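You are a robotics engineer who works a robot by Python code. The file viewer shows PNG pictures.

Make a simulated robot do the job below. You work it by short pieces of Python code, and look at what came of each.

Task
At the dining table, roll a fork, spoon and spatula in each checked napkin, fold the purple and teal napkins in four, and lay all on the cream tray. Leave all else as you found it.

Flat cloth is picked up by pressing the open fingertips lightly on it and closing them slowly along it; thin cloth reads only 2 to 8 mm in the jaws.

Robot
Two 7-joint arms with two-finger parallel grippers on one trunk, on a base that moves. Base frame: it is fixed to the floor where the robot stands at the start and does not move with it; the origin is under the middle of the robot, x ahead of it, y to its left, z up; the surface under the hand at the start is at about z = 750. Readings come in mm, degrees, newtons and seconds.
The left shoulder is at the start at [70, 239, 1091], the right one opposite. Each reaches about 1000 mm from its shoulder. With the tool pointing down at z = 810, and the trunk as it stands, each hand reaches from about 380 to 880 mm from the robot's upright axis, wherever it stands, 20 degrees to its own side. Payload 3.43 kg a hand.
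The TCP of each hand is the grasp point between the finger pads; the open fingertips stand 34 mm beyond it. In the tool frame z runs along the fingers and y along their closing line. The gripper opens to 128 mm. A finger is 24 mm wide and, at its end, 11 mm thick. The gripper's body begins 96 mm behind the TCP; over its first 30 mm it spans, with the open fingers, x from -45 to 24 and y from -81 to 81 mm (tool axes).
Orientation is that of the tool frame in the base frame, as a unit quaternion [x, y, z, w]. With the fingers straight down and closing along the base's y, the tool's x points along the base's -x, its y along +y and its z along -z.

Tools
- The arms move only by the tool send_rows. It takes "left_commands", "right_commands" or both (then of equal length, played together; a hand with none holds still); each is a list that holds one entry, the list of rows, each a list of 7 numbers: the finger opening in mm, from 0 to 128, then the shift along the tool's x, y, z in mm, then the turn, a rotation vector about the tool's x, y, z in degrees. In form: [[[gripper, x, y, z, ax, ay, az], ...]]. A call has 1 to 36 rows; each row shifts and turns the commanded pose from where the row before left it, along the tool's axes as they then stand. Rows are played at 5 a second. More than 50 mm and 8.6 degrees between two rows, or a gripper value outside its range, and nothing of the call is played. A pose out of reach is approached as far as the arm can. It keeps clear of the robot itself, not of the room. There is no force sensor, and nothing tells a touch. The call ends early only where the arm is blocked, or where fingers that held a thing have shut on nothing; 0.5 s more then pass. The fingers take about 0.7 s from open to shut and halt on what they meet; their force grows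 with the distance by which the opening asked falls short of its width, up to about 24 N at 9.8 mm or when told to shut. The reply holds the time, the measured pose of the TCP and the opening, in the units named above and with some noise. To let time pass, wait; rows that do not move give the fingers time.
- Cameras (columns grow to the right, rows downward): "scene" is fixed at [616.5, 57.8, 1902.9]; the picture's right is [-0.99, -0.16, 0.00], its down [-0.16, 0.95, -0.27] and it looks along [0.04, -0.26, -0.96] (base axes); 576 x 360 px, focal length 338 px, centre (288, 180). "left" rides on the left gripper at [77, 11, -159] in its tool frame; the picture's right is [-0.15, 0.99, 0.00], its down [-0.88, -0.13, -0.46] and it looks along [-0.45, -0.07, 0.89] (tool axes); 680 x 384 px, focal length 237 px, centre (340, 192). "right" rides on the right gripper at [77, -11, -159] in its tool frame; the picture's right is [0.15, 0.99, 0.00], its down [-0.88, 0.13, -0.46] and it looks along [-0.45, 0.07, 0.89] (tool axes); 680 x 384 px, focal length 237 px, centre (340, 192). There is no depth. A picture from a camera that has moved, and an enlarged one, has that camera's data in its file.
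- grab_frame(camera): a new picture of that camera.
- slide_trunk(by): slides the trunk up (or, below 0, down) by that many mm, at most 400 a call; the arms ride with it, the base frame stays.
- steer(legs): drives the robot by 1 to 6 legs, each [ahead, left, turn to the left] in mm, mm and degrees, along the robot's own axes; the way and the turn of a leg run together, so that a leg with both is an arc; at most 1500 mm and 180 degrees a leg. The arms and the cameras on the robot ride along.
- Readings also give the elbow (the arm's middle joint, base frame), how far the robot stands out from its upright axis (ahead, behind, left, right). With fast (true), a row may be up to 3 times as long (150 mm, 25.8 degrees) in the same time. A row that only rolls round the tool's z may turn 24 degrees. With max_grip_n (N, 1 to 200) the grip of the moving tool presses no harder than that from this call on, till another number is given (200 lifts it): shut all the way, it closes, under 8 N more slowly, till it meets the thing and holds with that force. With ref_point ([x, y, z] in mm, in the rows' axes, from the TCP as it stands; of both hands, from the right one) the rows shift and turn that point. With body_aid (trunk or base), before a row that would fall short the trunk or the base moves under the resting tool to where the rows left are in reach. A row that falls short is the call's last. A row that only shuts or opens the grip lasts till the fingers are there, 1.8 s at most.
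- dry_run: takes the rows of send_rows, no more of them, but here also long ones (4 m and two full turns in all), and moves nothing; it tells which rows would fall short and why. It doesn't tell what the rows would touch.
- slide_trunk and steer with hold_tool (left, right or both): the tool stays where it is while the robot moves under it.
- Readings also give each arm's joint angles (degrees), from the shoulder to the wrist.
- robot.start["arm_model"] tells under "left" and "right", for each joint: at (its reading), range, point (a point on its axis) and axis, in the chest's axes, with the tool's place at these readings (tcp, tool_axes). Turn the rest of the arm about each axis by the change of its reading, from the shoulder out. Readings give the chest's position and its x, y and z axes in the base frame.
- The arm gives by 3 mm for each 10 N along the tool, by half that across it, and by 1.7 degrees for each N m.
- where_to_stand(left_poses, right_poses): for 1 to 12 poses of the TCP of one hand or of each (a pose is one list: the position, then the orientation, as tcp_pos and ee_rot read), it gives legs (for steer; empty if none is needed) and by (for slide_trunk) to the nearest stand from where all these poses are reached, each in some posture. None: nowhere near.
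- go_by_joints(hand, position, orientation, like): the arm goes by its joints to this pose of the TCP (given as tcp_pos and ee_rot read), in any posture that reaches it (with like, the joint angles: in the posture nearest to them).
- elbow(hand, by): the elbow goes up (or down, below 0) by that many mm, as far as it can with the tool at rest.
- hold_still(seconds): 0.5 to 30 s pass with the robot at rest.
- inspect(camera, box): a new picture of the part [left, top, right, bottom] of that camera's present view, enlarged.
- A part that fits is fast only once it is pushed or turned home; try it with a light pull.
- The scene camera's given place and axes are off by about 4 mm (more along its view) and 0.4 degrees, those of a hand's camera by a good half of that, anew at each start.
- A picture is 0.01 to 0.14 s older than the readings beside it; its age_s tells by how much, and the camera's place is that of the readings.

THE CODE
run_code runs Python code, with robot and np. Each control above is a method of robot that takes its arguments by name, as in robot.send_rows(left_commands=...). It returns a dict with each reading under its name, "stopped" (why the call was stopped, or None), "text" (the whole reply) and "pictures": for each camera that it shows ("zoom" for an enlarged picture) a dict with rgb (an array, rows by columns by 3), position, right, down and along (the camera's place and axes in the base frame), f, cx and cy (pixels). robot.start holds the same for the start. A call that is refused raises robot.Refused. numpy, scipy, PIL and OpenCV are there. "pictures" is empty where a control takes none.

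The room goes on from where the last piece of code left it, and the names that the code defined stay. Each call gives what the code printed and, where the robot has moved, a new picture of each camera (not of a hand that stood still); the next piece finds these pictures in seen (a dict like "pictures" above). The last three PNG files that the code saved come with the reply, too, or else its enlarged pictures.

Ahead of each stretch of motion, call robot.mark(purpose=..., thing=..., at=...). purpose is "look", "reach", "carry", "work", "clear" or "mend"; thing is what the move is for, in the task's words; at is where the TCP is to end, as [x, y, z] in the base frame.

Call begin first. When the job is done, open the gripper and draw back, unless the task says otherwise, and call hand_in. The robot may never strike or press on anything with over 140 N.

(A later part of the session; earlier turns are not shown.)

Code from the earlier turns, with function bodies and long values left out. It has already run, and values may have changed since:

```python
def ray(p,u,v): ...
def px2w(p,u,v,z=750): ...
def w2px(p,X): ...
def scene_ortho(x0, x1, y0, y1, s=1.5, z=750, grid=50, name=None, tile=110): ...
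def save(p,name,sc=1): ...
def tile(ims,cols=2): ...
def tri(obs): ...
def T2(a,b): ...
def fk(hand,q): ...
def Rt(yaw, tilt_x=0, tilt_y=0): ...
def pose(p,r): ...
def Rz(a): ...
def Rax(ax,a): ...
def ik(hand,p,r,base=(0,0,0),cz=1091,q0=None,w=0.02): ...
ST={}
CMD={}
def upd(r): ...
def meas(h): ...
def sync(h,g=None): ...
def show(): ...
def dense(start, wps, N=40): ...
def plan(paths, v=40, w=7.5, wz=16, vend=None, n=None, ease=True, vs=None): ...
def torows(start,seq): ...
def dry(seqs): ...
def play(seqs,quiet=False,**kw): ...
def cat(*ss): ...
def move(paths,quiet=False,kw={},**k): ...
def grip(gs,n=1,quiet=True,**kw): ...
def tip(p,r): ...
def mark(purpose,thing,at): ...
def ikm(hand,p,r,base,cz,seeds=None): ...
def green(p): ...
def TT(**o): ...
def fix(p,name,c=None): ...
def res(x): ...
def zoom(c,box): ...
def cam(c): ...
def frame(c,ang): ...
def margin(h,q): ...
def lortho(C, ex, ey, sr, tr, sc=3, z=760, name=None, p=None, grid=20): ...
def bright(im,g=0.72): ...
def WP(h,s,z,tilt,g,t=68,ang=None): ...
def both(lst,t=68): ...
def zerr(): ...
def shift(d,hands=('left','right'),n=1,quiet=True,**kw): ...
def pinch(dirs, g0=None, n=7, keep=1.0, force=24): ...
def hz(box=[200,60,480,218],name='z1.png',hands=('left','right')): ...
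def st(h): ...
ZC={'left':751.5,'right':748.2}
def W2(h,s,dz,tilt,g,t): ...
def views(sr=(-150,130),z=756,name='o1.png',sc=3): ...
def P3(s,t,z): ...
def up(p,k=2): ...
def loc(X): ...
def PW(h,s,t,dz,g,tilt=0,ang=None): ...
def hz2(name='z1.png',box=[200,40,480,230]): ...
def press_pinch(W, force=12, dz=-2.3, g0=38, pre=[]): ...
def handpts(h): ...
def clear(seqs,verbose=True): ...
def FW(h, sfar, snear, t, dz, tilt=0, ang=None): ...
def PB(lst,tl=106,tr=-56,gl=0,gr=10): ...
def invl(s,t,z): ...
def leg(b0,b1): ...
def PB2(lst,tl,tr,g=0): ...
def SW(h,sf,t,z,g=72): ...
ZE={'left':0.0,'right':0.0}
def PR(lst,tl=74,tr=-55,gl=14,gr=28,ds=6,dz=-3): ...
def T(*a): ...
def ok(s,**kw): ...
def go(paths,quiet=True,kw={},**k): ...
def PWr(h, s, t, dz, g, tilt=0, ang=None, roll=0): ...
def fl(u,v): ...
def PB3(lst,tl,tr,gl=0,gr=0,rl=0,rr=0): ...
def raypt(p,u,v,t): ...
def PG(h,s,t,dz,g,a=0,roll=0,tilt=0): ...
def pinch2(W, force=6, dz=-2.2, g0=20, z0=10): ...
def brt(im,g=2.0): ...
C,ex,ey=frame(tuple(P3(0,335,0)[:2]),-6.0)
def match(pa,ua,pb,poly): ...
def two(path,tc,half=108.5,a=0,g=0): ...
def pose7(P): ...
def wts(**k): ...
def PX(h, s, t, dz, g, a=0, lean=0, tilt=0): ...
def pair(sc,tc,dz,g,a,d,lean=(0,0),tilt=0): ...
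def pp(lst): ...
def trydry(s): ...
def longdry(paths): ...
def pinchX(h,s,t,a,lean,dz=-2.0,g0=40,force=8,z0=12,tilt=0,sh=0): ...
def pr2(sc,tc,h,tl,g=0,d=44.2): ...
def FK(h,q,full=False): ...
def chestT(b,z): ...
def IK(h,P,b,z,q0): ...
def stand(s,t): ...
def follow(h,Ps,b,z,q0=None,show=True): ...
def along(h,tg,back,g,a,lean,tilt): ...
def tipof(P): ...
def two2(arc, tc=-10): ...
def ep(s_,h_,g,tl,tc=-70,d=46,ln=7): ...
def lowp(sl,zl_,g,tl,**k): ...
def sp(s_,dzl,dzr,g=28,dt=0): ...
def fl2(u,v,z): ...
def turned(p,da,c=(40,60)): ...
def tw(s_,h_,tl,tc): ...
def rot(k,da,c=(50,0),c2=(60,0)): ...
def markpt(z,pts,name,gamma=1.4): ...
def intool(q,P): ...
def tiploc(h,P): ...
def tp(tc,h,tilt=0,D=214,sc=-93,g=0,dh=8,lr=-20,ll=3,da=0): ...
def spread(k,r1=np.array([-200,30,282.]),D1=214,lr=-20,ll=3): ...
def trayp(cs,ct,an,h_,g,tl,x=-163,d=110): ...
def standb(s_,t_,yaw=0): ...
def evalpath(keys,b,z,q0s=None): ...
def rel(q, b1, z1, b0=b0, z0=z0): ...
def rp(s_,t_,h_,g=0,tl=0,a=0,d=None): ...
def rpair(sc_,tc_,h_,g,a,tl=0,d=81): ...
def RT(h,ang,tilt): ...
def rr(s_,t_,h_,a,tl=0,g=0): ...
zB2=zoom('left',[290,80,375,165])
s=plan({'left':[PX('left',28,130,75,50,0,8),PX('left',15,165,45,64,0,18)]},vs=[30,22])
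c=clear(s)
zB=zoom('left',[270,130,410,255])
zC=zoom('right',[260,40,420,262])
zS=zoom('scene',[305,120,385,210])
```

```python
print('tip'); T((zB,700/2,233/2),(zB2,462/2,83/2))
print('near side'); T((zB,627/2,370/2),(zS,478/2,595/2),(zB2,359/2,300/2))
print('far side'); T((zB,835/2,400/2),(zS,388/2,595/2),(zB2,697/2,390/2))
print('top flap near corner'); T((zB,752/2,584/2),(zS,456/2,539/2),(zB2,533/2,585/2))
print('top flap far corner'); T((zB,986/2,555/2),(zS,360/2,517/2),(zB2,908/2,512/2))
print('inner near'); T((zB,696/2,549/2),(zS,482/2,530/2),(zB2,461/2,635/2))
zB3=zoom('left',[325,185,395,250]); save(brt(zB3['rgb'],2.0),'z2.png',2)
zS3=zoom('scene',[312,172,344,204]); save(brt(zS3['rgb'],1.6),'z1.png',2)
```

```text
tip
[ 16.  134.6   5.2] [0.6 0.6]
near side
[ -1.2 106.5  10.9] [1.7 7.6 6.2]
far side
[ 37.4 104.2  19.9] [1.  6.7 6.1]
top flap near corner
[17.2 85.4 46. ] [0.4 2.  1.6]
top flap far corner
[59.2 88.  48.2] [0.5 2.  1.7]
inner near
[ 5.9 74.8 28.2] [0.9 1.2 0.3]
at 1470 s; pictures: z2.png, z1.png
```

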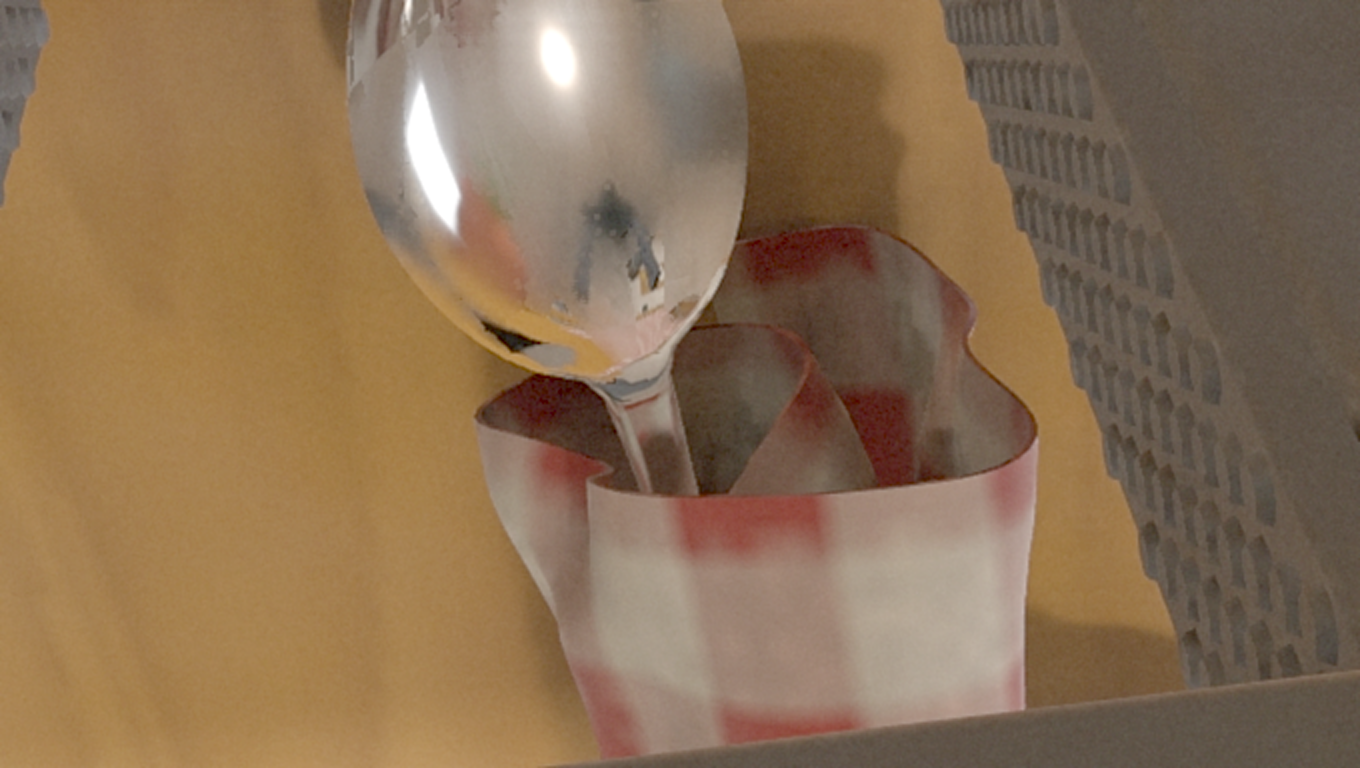

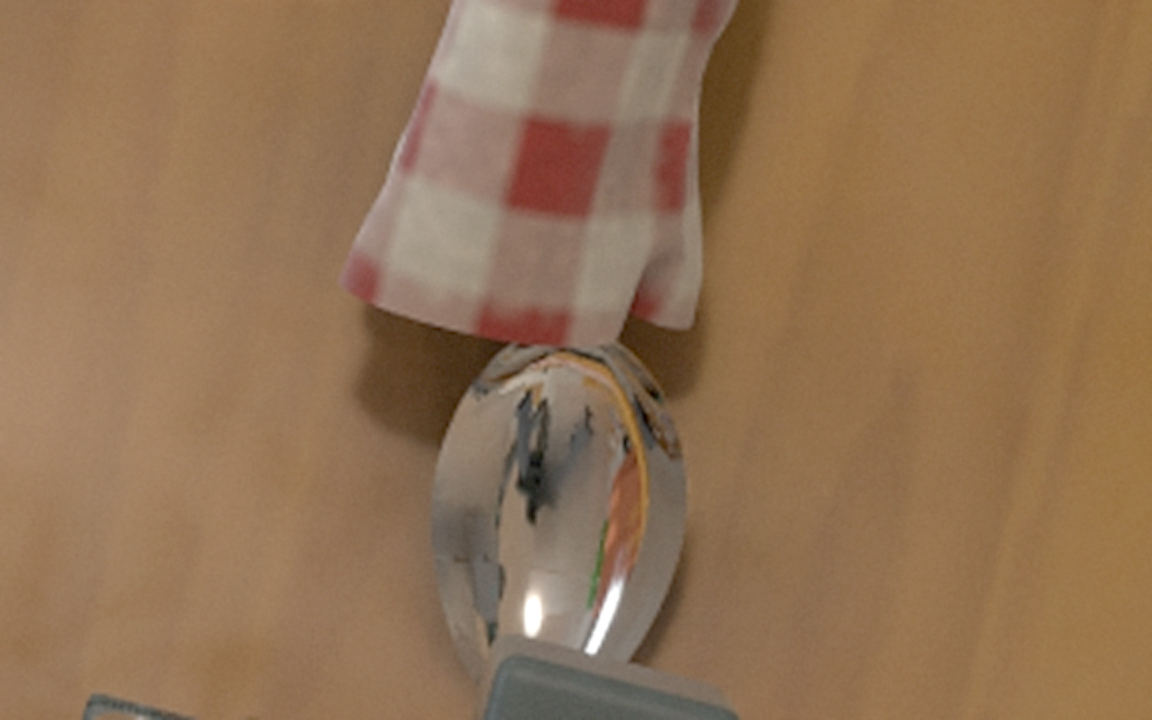

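```python
import time, inspect, linecache
import types
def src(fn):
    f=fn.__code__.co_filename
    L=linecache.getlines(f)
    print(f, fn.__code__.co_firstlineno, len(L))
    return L
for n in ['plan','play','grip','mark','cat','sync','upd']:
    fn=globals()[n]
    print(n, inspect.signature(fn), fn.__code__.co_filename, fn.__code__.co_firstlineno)
pl=cam('left'); pr=cam('right'); ps=cam('scene')
save(tile([bright(pl['rgb']),bright(pr['rgb'])]),'a1.png')
lortho(C,ex,ey,(-120,480),(-330,230),sc=1.8,z=770,name='a2.png')
print({h:loc(tipof(CMD[h])) for h in CMD}, {h:CMD[h][2] for h in CMD})
```

```text
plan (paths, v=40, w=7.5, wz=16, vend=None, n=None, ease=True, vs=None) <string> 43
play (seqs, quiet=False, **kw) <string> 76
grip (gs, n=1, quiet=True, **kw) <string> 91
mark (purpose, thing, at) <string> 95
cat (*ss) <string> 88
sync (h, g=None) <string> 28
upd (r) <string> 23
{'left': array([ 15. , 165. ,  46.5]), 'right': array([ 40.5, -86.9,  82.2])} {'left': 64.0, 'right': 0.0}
at 1470 s; pictures: a1.png, a2.png
```

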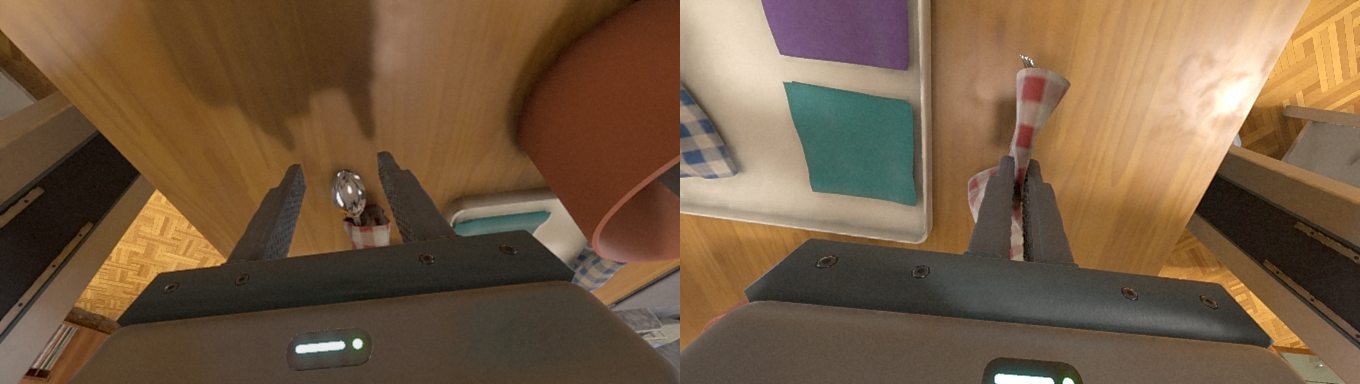

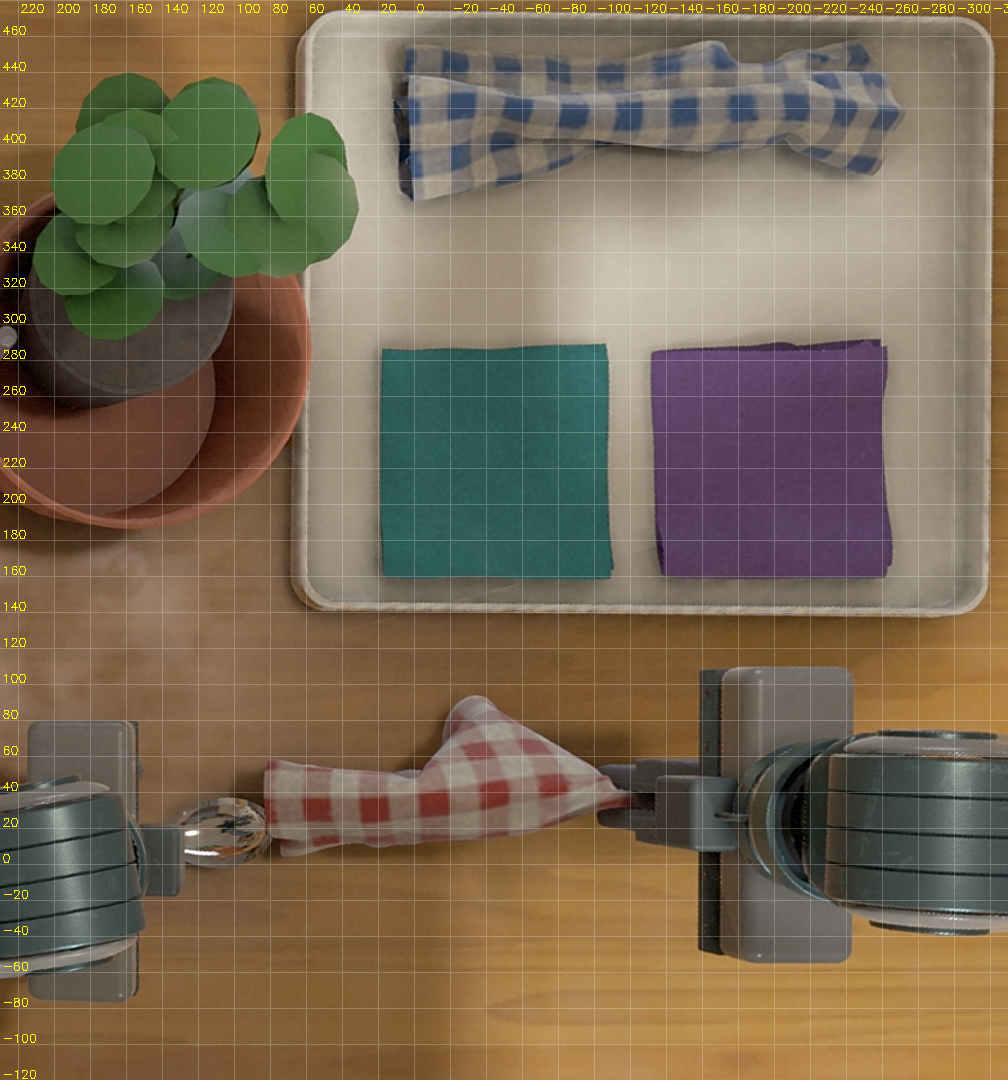

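```python
zl=zoom('left',[290,150,430,260]); zr=zoom('right',[260,30,430,270])
save(brt(zl['rgb'],0.7),'a1.png',2); save(brt(zr['rgb'],0.7),'a2.png',2)
print(zl['rgb'].shape,zr['rgb'].shape)
lortho(C,ex,ey,(-30,110),(-130,160),sc=4.5,z=775,name='a3.png')
```

```text
(384, 680, 3) (384, 680, 3)
at 1470 s; pictures: a1.png, a2.png, a3.png
```

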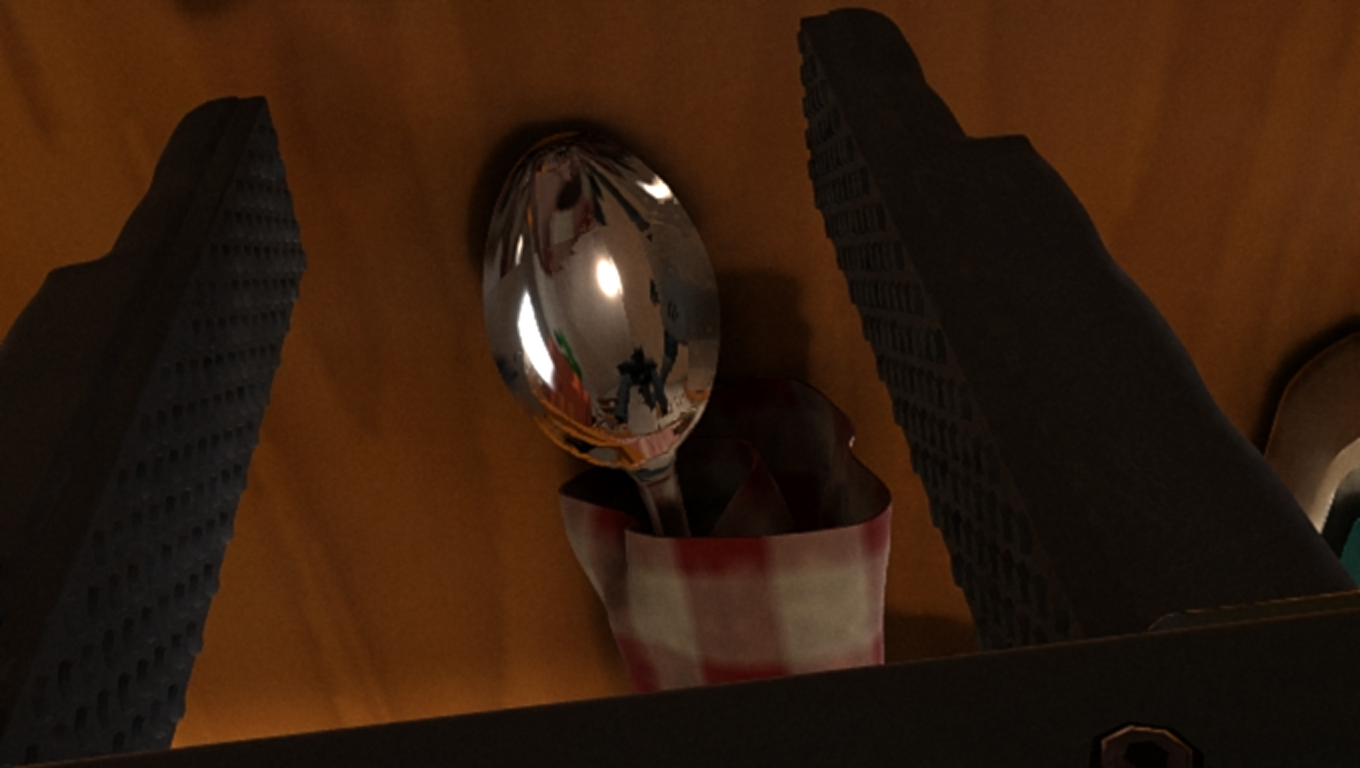

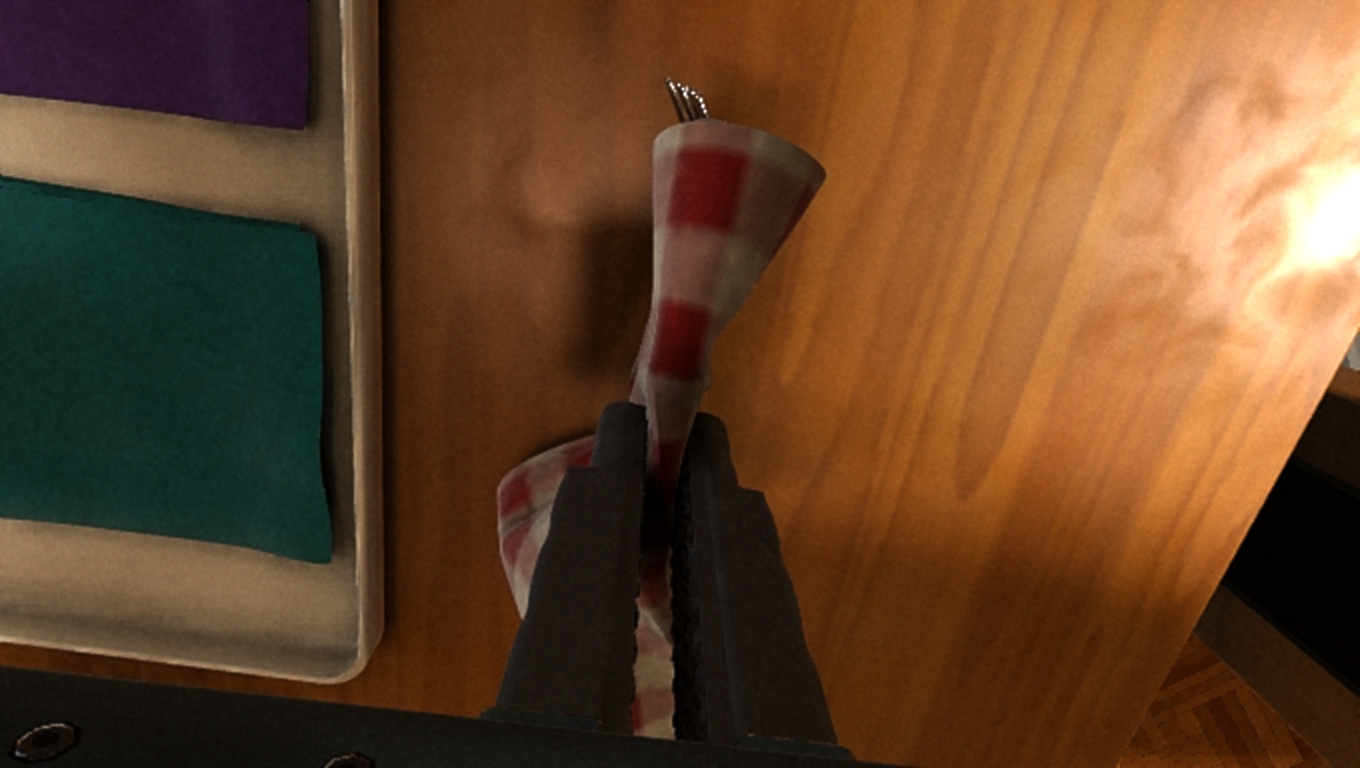

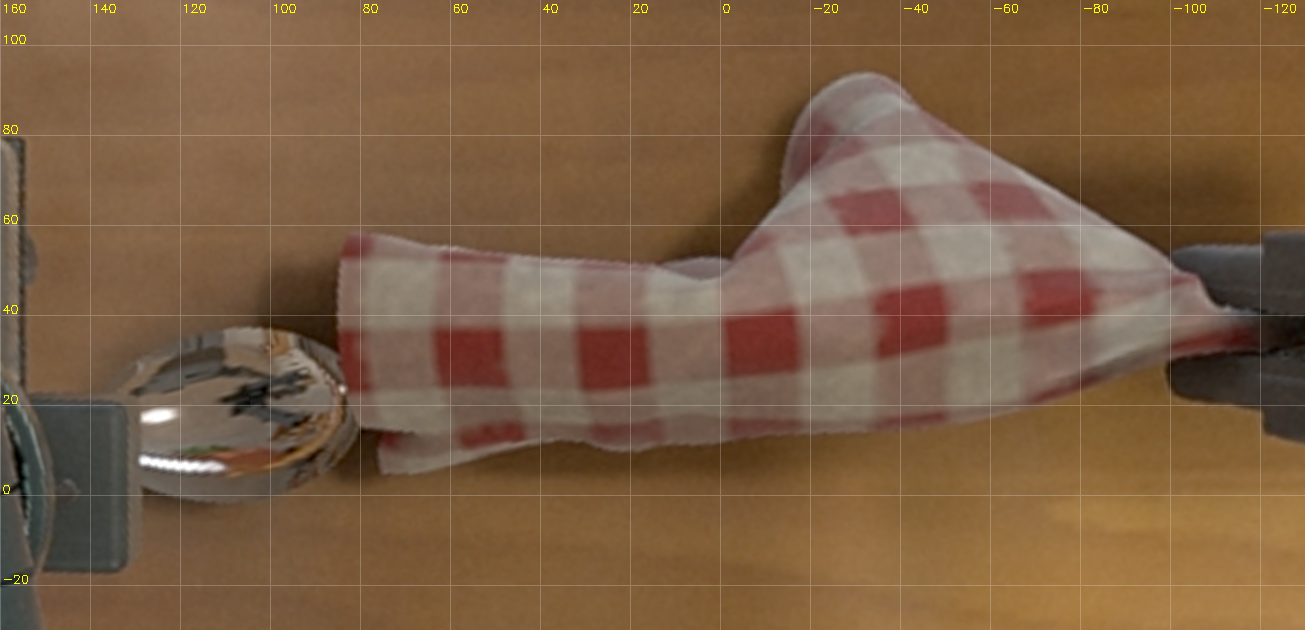

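```python
Lp=[PX('left',15,162,30,45,2,12),PX('left',15,158,14,28,3,5),PX('left',15,155,5,22,4,1),PX('left',15,154,1.0,22,4,0)]
Rp=[PX('right',40,-99,62,0,0),PX('right',39,-108,40,0,1),PX('right',38,-113,20,0,2),PX('right',37,-115,6,0,2)]
s=plan({'left':Lp,'right':Rp},v=11,w=4)
for h in s:
    print(h,len(s[h]))
    for q in s[h]: print(loc(tipof(q)),q[2])
ok(s); clear(s)
print(ZC,ZE)
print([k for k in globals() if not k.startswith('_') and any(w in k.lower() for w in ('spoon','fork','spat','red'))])
```

```text
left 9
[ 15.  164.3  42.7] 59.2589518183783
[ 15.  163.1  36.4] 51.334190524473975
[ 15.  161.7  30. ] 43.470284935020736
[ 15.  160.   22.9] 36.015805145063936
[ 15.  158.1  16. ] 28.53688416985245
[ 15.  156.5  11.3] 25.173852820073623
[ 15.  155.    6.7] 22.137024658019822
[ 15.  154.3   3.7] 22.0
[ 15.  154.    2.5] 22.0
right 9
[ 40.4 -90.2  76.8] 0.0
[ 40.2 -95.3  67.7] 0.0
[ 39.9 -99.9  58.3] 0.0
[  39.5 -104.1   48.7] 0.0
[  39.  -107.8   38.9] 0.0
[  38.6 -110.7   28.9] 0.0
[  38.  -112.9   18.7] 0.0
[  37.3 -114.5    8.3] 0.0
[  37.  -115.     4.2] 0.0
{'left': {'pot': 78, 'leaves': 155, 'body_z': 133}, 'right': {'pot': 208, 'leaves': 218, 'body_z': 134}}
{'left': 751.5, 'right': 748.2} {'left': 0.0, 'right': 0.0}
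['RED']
at 1470 s; pictures: scene
```

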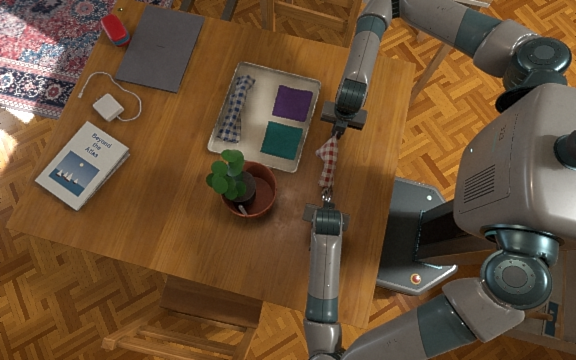

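```python
mark('mend','red checked napkin roll',Lp[-1][0])
r=play(s,quiet=True)
print(zerr(),{h:ST[h] if h in ST else None for h in ('left','right')} if False else '')
print({h:meas(h)[2] for h in ('left','right')})
save(tile([brt(zoom('left',[280,130,440,270])['rgb'],0.7),brt(zoom('right',[260,30,430,270])['rgb'],0.7)]),'a1.png')
lortho(C,ex,ey,(-30,110),(-210,170),sc=3.5,z=770,name='a3.png')
```

```text
{'left': (np.float64(752.2), np.float64(-0.3)), 'right': (np.float64(756.3), np.float64(2.1))} 
Traceback (most recent call last):
  File "code460", line 4, in <module>
    print({h:meas(h)[2] for h in ('left','right')})
             ~~~~~~~^^^
IndexError: tuple index out of range
at 1472 s; pictures: scene, right, left
```

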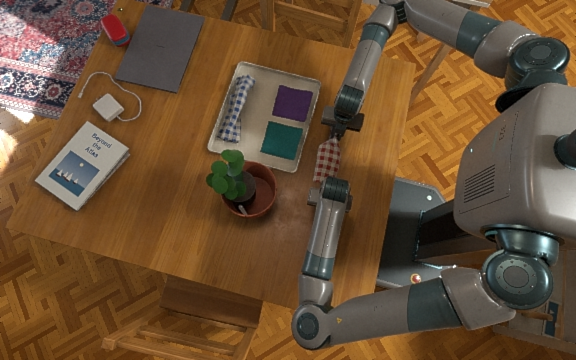

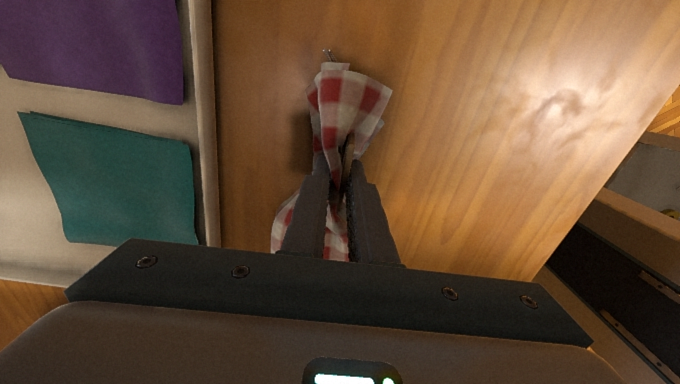

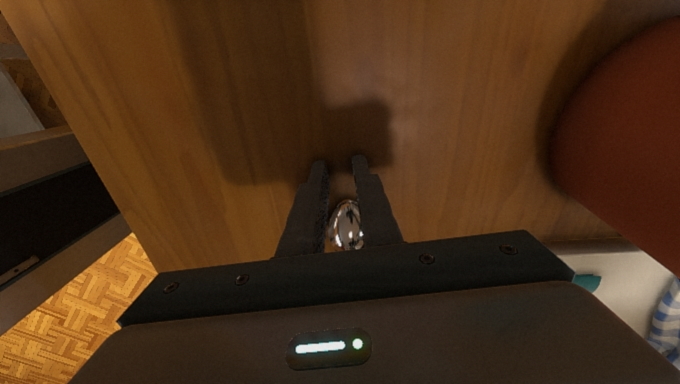

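```python
print(r['text'][:900])
save(tile([brt(zoom('left',[280,150,420,270])['rgb'],0.6),brt(zoom('right',[270,40,420,270])['rgb'],0.6)]),'a1.png')
save(brt(zoom('right',[290,110,400,210])['rgb'],0.55),'a2.png',2)
lortho(C,ex,ey,(-30,110),(-210,170),sc=3.5,z=770,name='a3.png')
```

```text
time: 1472.2
left_tcp_pos: [526.8, -177.1, 786.2]
left_ee_rot: [0.719, 0.695, -0.001, -0.001]
left_opening: 21.8
left_joint angles: [57.7, 31.9, -87.1, 121.9, 59.1, -92.1, 2.7]
left_elbow: [524.0, 162.0, 1028.0]
right_tcp_pos: [521.6, -447.7, 790.3]
right_ee_rot: [-0.683, 0.731, -0.001, 0.001]
right_opening: 13.5
right_joint angles: [64.9, 40.8, -93.8, 121.8, 62.7, -83.2, -8.8]
right_elbow: [416.0, -765.0, 1082.0]
left joints allow a turn about the tool's z of: [200.0, -180.0]
right joints allow a turn about the tool's z of: [200.0, -180.0]
trunk travel left (down, up): [-711.0, 229.0]
robot x, y, heading: [88.2, -232.6, -6.0]
stands out: [520.0, 300.0, 500.0, 560.0]
chest position: [91.7, -234.0, 1230.4]
chest axes: [[0.9946, -0.1041, -0.0036], [0.1041, 0.9946, 0.0001], [0.0035, -0.0005, 1.0]]
at 1473 s; pictures: a1.png, a2.png, a3.png
```

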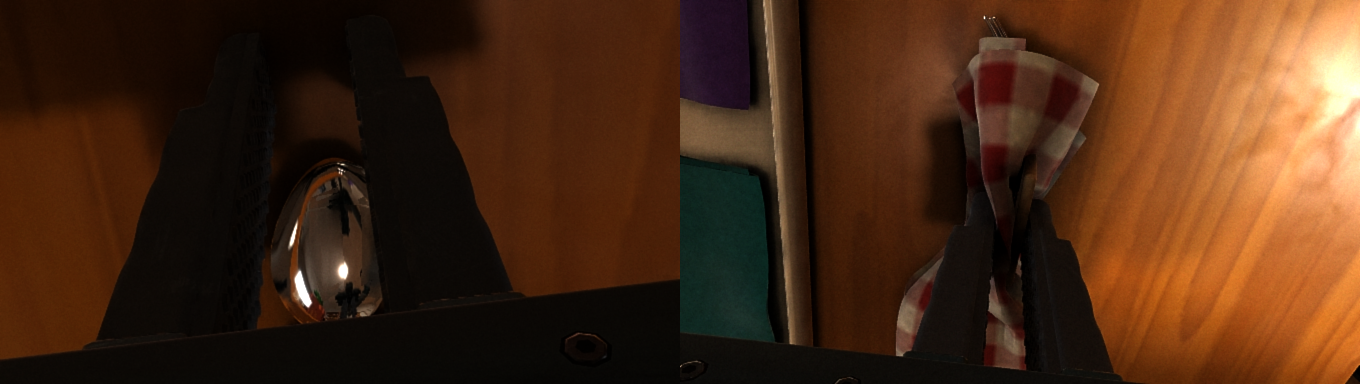

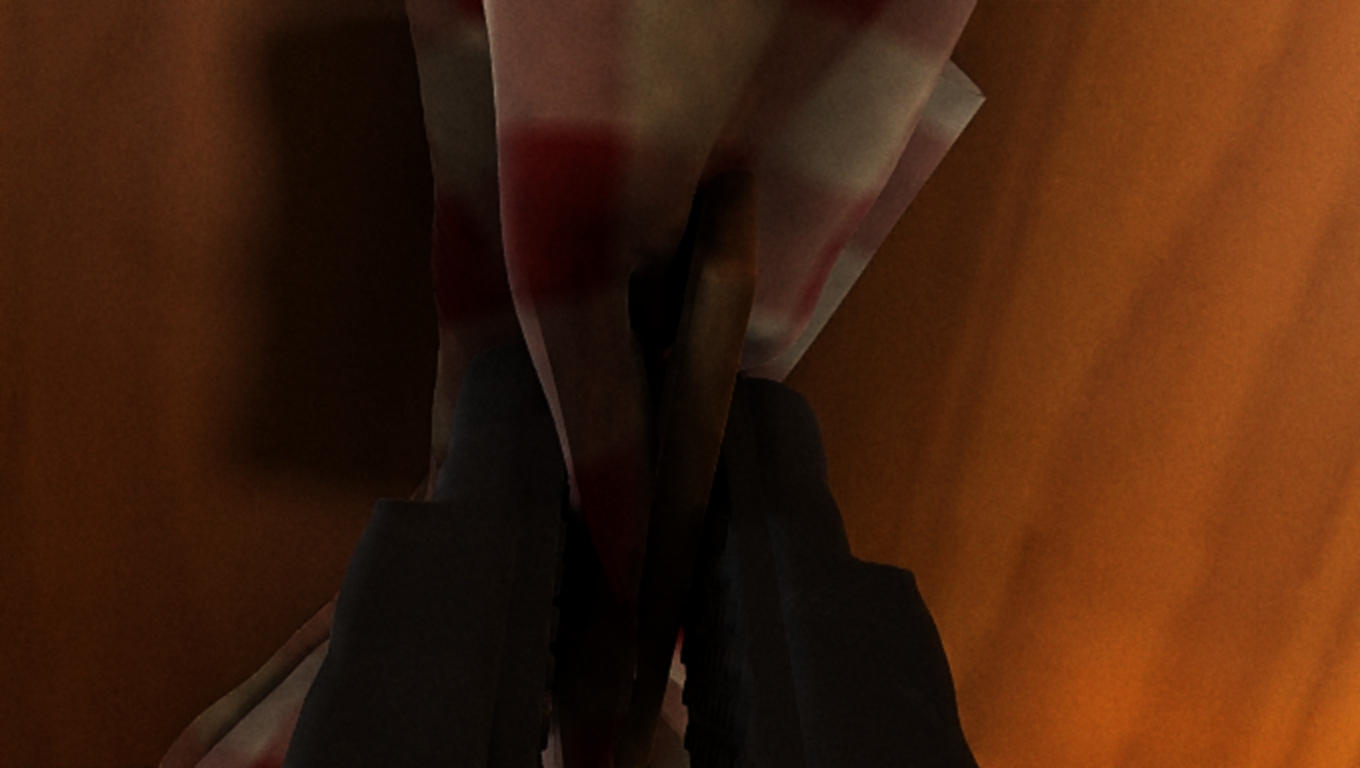

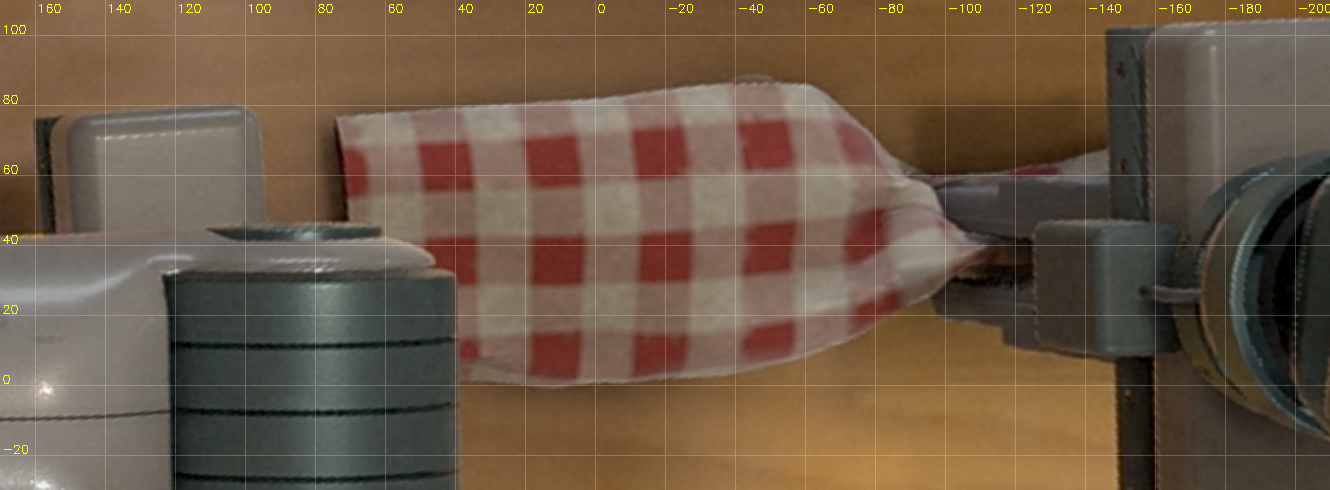

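```python
import glob,os
def avgzoom(c,box,n=6):
    zs=[zoom(c,box) for _ in range(n)]
    z=dict(zs[0]); z['rgb']=np.mean([q['rgb'] for q in zs],0); return z
def gam(im,g,gain=1): return (255*np.clip(gain*np.array(im,float)/255,0,1)**g).astype(np.uint8)
z=avgzoom('right',[285,120,405,255])
save(gam(z['rgb'],0.5,2.0),'a2.png',2)
p0=robot.start['pictures']['scene']['rgb']
save(bright(p0),'a1.png',2.4)
print(sorted([(round(time.time()-os.path.getmtime(f)),f) for f in glob.glob('*.png')])[:40])
```

```text
[(0, 'a1.png'), (1, 'a2.png'), (15, 'a3.png'), (179, 'z1.png'), (179, 'z2.png'), (214, 'z3.png'), (532, 'o1.png'), (596, 'z0.png'), (1592, 'o2.png'), (2611, 'r.png'), (2611, 's.png'), (2612, 'l.png'), (2658, 'z.png'), (2811, 'r0.png'), (2858, 'r2.png'), (2944, 'o.png'), (2984, 't.png'), (4242, 'zl.png'), (4313, 'zr.png'), (4594, 'e.png'), (5091, 'b.png'), (5092, 'a.png'), (5195, 'c.png'), (15657, 'o3.png')]
at 1473 s; pictures: a2.png, a1.png
```

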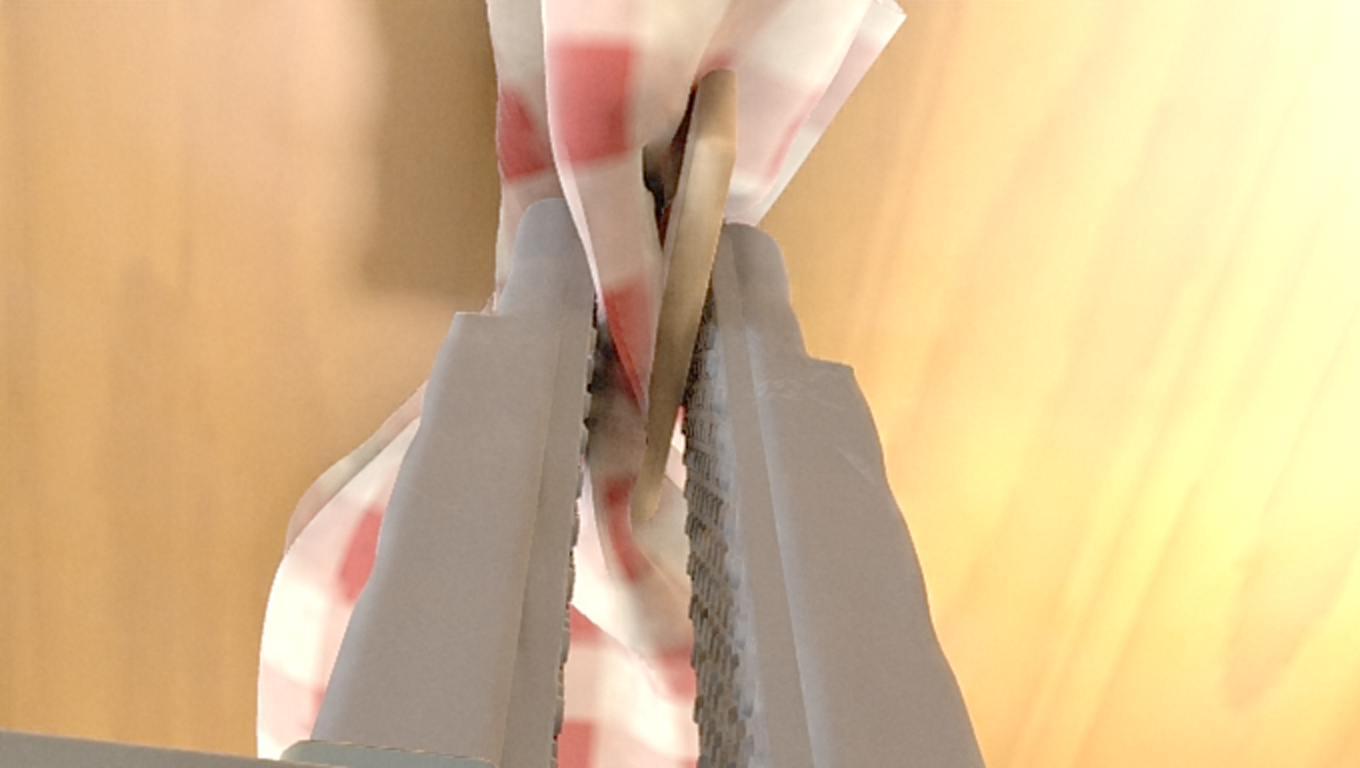

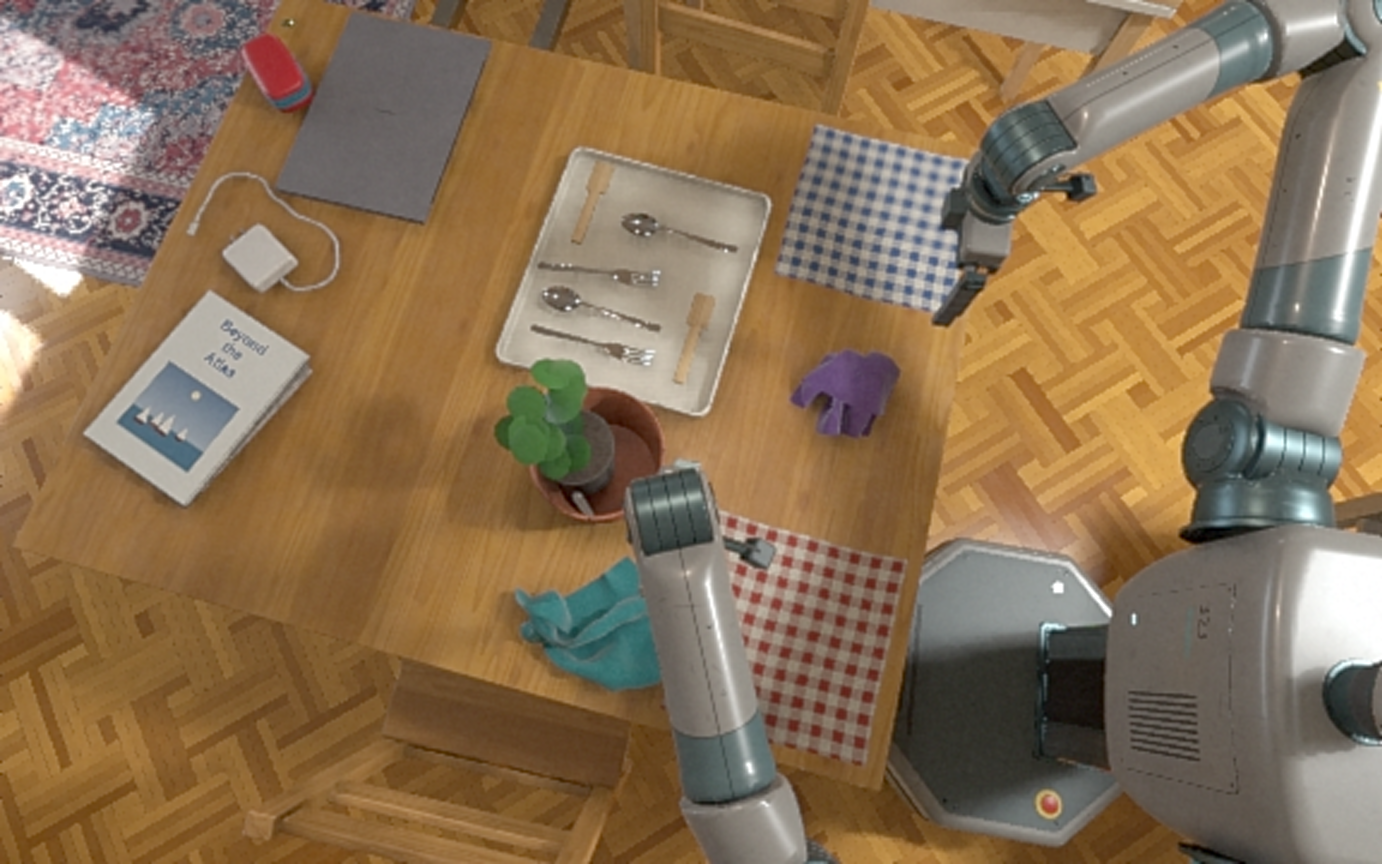

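```python
zl=avgzoom('left',[290,180,410,270]); save(gam(zl['rgb'],0.5,2.0),'a1.png',2)
c=w2px(cam('scene'),P3(37,-110,770)); print(c)
zs=avgzoom('scene',[c[0]-30,c[1]-19,c[0]+30,c[1]+19]); save(gam(zs['rgb'],0.7,1.5),'a2.png',2)
zr_=z
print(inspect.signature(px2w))
```

```text
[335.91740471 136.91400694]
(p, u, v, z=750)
at 1473 s; pictures: a1.png, a2.png
```

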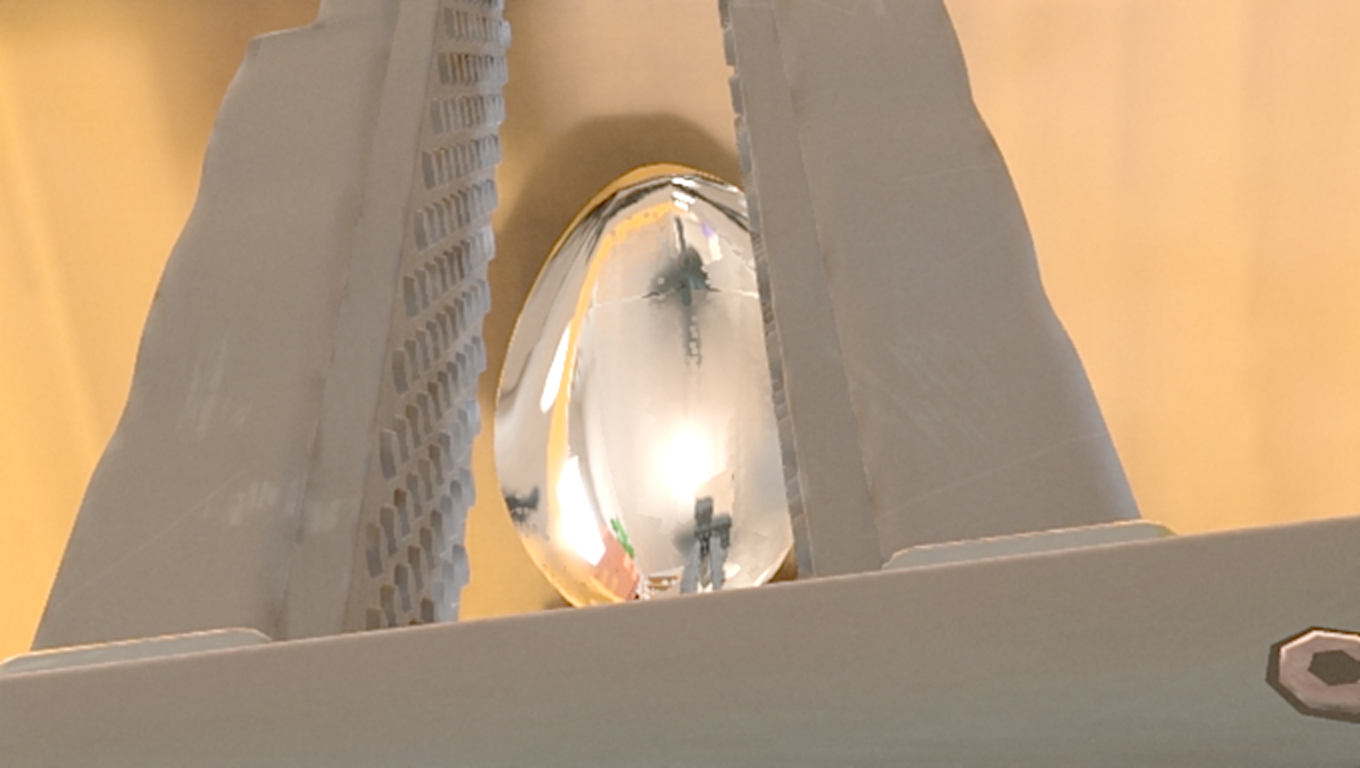

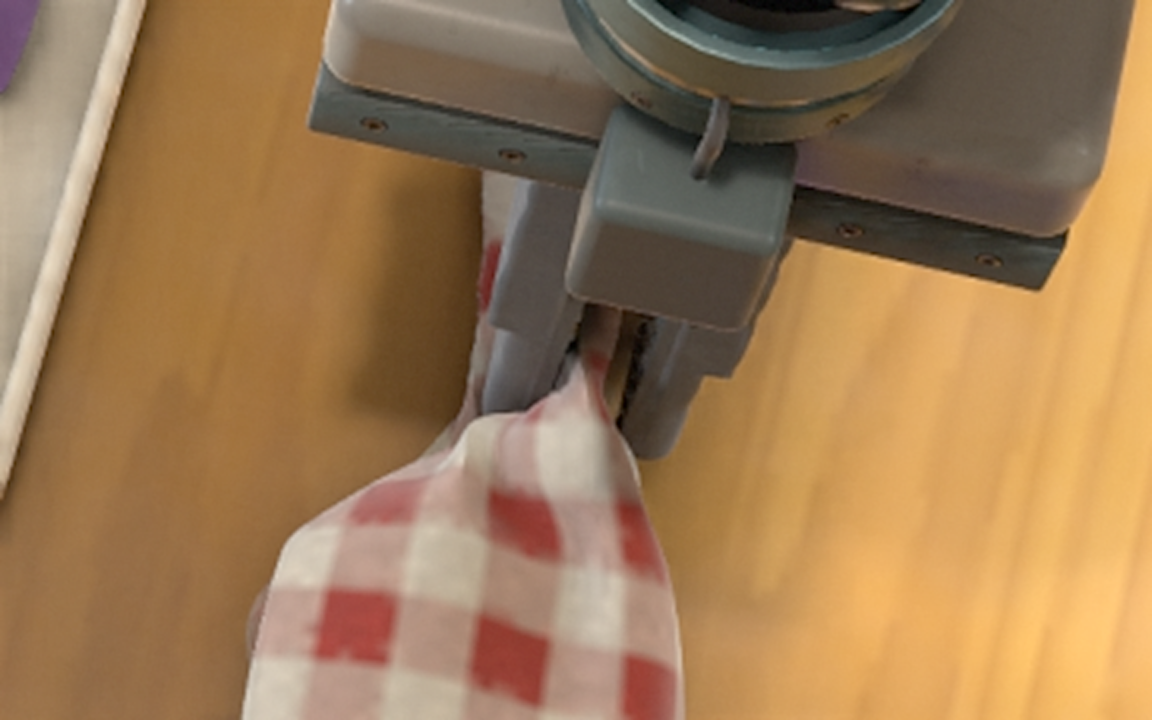

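```python
for zz in (756,760): print('spoon tip',loc(px2w(zl,335,82,zz)),'near rim',loc(px2w(zl,248,210,zz)),'neck',loc(px2w(zl,345,320,zz)))
for zz in (765,772,780,788):
    print(zz,'corner',loc(px2w(zr_,355,73,zz)),'left end',loc(px2w(zr_,322,258,zz)),'end low',loc(px2w(zr_,357,35,zz)))
keys=sorted([k for k in linecache.cache if k.startswith('code')],key=lambda k:int(k[4:]))
print(len(keys),keys[:3],keys[-3:])
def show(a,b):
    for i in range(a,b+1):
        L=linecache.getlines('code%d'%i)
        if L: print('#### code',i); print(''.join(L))
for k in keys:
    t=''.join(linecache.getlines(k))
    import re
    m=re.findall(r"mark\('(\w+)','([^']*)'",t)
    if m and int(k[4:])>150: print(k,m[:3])
```

```text
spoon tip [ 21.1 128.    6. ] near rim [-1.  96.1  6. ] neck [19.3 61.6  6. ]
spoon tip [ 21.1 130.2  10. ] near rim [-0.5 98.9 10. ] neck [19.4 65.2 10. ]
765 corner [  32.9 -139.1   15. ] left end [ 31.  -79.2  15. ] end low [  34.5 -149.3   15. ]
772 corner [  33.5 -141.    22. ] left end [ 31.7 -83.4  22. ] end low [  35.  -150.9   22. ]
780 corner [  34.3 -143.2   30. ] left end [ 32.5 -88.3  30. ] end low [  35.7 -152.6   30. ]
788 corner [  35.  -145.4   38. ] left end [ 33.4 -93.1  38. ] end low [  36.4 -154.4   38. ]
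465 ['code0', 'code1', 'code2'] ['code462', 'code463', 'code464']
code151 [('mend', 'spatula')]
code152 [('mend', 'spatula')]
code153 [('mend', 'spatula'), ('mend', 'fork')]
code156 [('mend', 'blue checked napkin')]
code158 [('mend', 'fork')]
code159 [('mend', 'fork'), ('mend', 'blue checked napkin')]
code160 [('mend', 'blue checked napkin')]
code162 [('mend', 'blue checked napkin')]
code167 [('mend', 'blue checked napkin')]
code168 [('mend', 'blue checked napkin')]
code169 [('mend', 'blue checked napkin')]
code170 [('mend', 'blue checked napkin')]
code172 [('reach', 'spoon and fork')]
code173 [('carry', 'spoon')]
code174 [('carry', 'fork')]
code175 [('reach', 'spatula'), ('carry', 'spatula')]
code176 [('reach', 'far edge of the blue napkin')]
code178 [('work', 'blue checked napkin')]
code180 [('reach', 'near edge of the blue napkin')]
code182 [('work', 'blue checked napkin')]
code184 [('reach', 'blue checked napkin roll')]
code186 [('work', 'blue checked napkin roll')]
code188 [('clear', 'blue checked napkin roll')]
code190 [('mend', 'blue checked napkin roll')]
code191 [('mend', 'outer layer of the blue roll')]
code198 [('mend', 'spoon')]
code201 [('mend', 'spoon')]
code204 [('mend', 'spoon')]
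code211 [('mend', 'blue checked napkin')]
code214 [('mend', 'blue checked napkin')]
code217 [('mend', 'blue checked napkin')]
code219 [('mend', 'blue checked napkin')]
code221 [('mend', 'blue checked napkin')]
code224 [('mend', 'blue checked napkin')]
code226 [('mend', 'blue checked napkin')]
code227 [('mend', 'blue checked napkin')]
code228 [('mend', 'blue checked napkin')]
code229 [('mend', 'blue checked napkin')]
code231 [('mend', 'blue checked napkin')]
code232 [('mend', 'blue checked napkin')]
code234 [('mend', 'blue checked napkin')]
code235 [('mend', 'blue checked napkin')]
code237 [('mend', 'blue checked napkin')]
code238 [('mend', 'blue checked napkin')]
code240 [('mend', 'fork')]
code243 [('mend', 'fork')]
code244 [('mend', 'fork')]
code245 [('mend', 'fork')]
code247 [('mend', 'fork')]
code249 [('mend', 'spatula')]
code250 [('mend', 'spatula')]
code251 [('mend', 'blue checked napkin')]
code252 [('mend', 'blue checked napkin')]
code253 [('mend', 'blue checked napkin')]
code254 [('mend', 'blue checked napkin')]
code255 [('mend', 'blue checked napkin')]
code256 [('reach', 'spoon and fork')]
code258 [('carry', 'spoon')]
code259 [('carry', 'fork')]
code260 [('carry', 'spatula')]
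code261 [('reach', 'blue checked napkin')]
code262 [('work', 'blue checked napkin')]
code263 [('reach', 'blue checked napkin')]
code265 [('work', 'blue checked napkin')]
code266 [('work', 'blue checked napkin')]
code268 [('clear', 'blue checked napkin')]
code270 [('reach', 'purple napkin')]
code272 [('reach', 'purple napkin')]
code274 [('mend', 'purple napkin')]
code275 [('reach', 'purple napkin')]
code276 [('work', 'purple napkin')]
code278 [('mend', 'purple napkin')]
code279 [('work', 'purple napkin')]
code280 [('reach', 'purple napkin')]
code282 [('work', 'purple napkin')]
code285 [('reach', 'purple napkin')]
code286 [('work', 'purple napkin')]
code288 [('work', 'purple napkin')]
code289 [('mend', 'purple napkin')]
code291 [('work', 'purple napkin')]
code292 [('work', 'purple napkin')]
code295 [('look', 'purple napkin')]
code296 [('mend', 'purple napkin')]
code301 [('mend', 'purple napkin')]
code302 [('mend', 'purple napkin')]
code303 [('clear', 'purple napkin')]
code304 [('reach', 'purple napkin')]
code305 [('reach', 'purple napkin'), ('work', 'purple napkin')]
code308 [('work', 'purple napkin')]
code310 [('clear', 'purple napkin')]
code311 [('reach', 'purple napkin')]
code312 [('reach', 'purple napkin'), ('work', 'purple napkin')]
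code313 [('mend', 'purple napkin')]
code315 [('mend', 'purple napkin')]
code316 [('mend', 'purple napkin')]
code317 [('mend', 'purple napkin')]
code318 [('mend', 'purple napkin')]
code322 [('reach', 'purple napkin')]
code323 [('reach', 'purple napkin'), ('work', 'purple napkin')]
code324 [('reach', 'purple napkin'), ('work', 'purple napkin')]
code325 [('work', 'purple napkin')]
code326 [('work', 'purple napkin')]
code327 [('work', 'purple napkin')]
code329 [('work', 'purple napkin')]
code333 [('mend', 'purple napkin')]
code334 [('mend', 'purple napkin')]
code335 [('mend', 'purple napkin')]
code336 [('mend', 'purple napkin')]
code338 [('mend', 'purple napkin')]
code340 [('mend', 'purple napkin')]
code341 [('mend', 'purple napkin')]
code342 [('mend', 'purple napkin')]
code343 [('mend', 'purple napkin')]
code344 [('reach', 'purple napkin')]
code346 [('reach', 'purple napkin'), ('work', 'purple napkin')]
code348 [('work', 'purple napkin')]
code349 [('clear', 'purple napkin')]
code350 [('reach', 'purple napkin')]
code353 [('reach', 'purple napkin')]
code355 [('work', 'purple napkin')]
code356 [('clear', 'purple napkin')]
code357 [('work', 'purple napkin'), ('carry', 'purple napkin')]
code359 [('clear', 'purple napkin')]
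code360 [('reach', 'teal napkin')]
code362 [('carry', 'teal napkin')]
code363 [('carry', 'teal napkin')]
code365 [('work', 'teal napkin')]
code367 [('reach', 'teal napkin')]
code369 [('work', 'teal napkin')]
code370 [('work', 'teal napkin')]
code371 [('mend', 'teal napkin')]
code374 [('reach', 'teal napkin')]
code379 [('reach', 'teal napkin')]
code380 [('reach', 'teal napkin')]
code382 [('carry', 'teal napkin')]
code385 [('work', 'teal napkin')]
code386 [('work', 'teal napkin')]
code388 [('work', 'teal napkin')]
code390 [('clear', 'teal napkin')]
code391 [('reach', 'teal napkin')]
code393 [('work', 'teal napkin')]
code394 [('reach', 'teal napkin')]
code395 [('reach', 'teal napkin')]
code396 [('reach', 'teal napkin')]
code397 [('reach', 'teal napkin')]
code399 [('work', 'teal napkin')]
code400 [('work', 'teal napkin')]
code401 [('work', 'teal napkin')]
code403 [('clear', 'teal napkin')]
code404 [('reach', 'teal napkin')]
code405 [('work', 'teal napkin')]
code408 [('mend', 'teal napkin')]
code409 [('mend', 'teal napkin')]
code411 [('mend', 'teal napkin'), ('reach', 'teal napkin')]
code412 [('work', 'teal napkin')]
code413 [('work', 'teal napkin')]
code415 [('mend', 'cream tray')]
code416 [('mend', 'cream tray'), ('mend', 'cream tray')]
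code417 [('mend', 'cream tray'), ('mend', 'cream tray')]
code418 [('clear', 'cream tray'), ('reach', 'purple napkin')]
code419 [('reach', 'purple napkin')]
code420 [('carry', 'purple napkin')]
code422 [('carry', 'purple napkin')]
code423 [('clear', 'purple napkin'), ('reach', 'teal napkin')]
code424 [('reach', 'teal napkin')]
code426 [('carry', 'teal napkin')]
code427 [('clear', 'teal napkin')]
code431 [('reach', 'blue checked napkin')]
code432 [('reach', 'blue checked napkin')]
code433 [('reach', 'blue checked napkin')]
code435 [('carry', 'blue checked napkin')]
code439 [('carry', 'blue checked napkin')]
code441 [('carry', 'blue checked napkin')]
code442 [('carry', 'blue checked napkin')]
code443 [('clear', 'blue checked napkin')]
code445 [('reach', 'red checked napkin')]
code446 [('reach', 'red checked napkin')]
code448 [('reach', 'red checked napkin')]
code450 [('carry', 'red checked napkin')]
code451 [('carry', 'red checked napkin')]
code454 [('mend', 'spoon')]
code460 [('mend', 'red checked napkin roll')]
at 1473 s; pictures: none, as the robot has not moved
```

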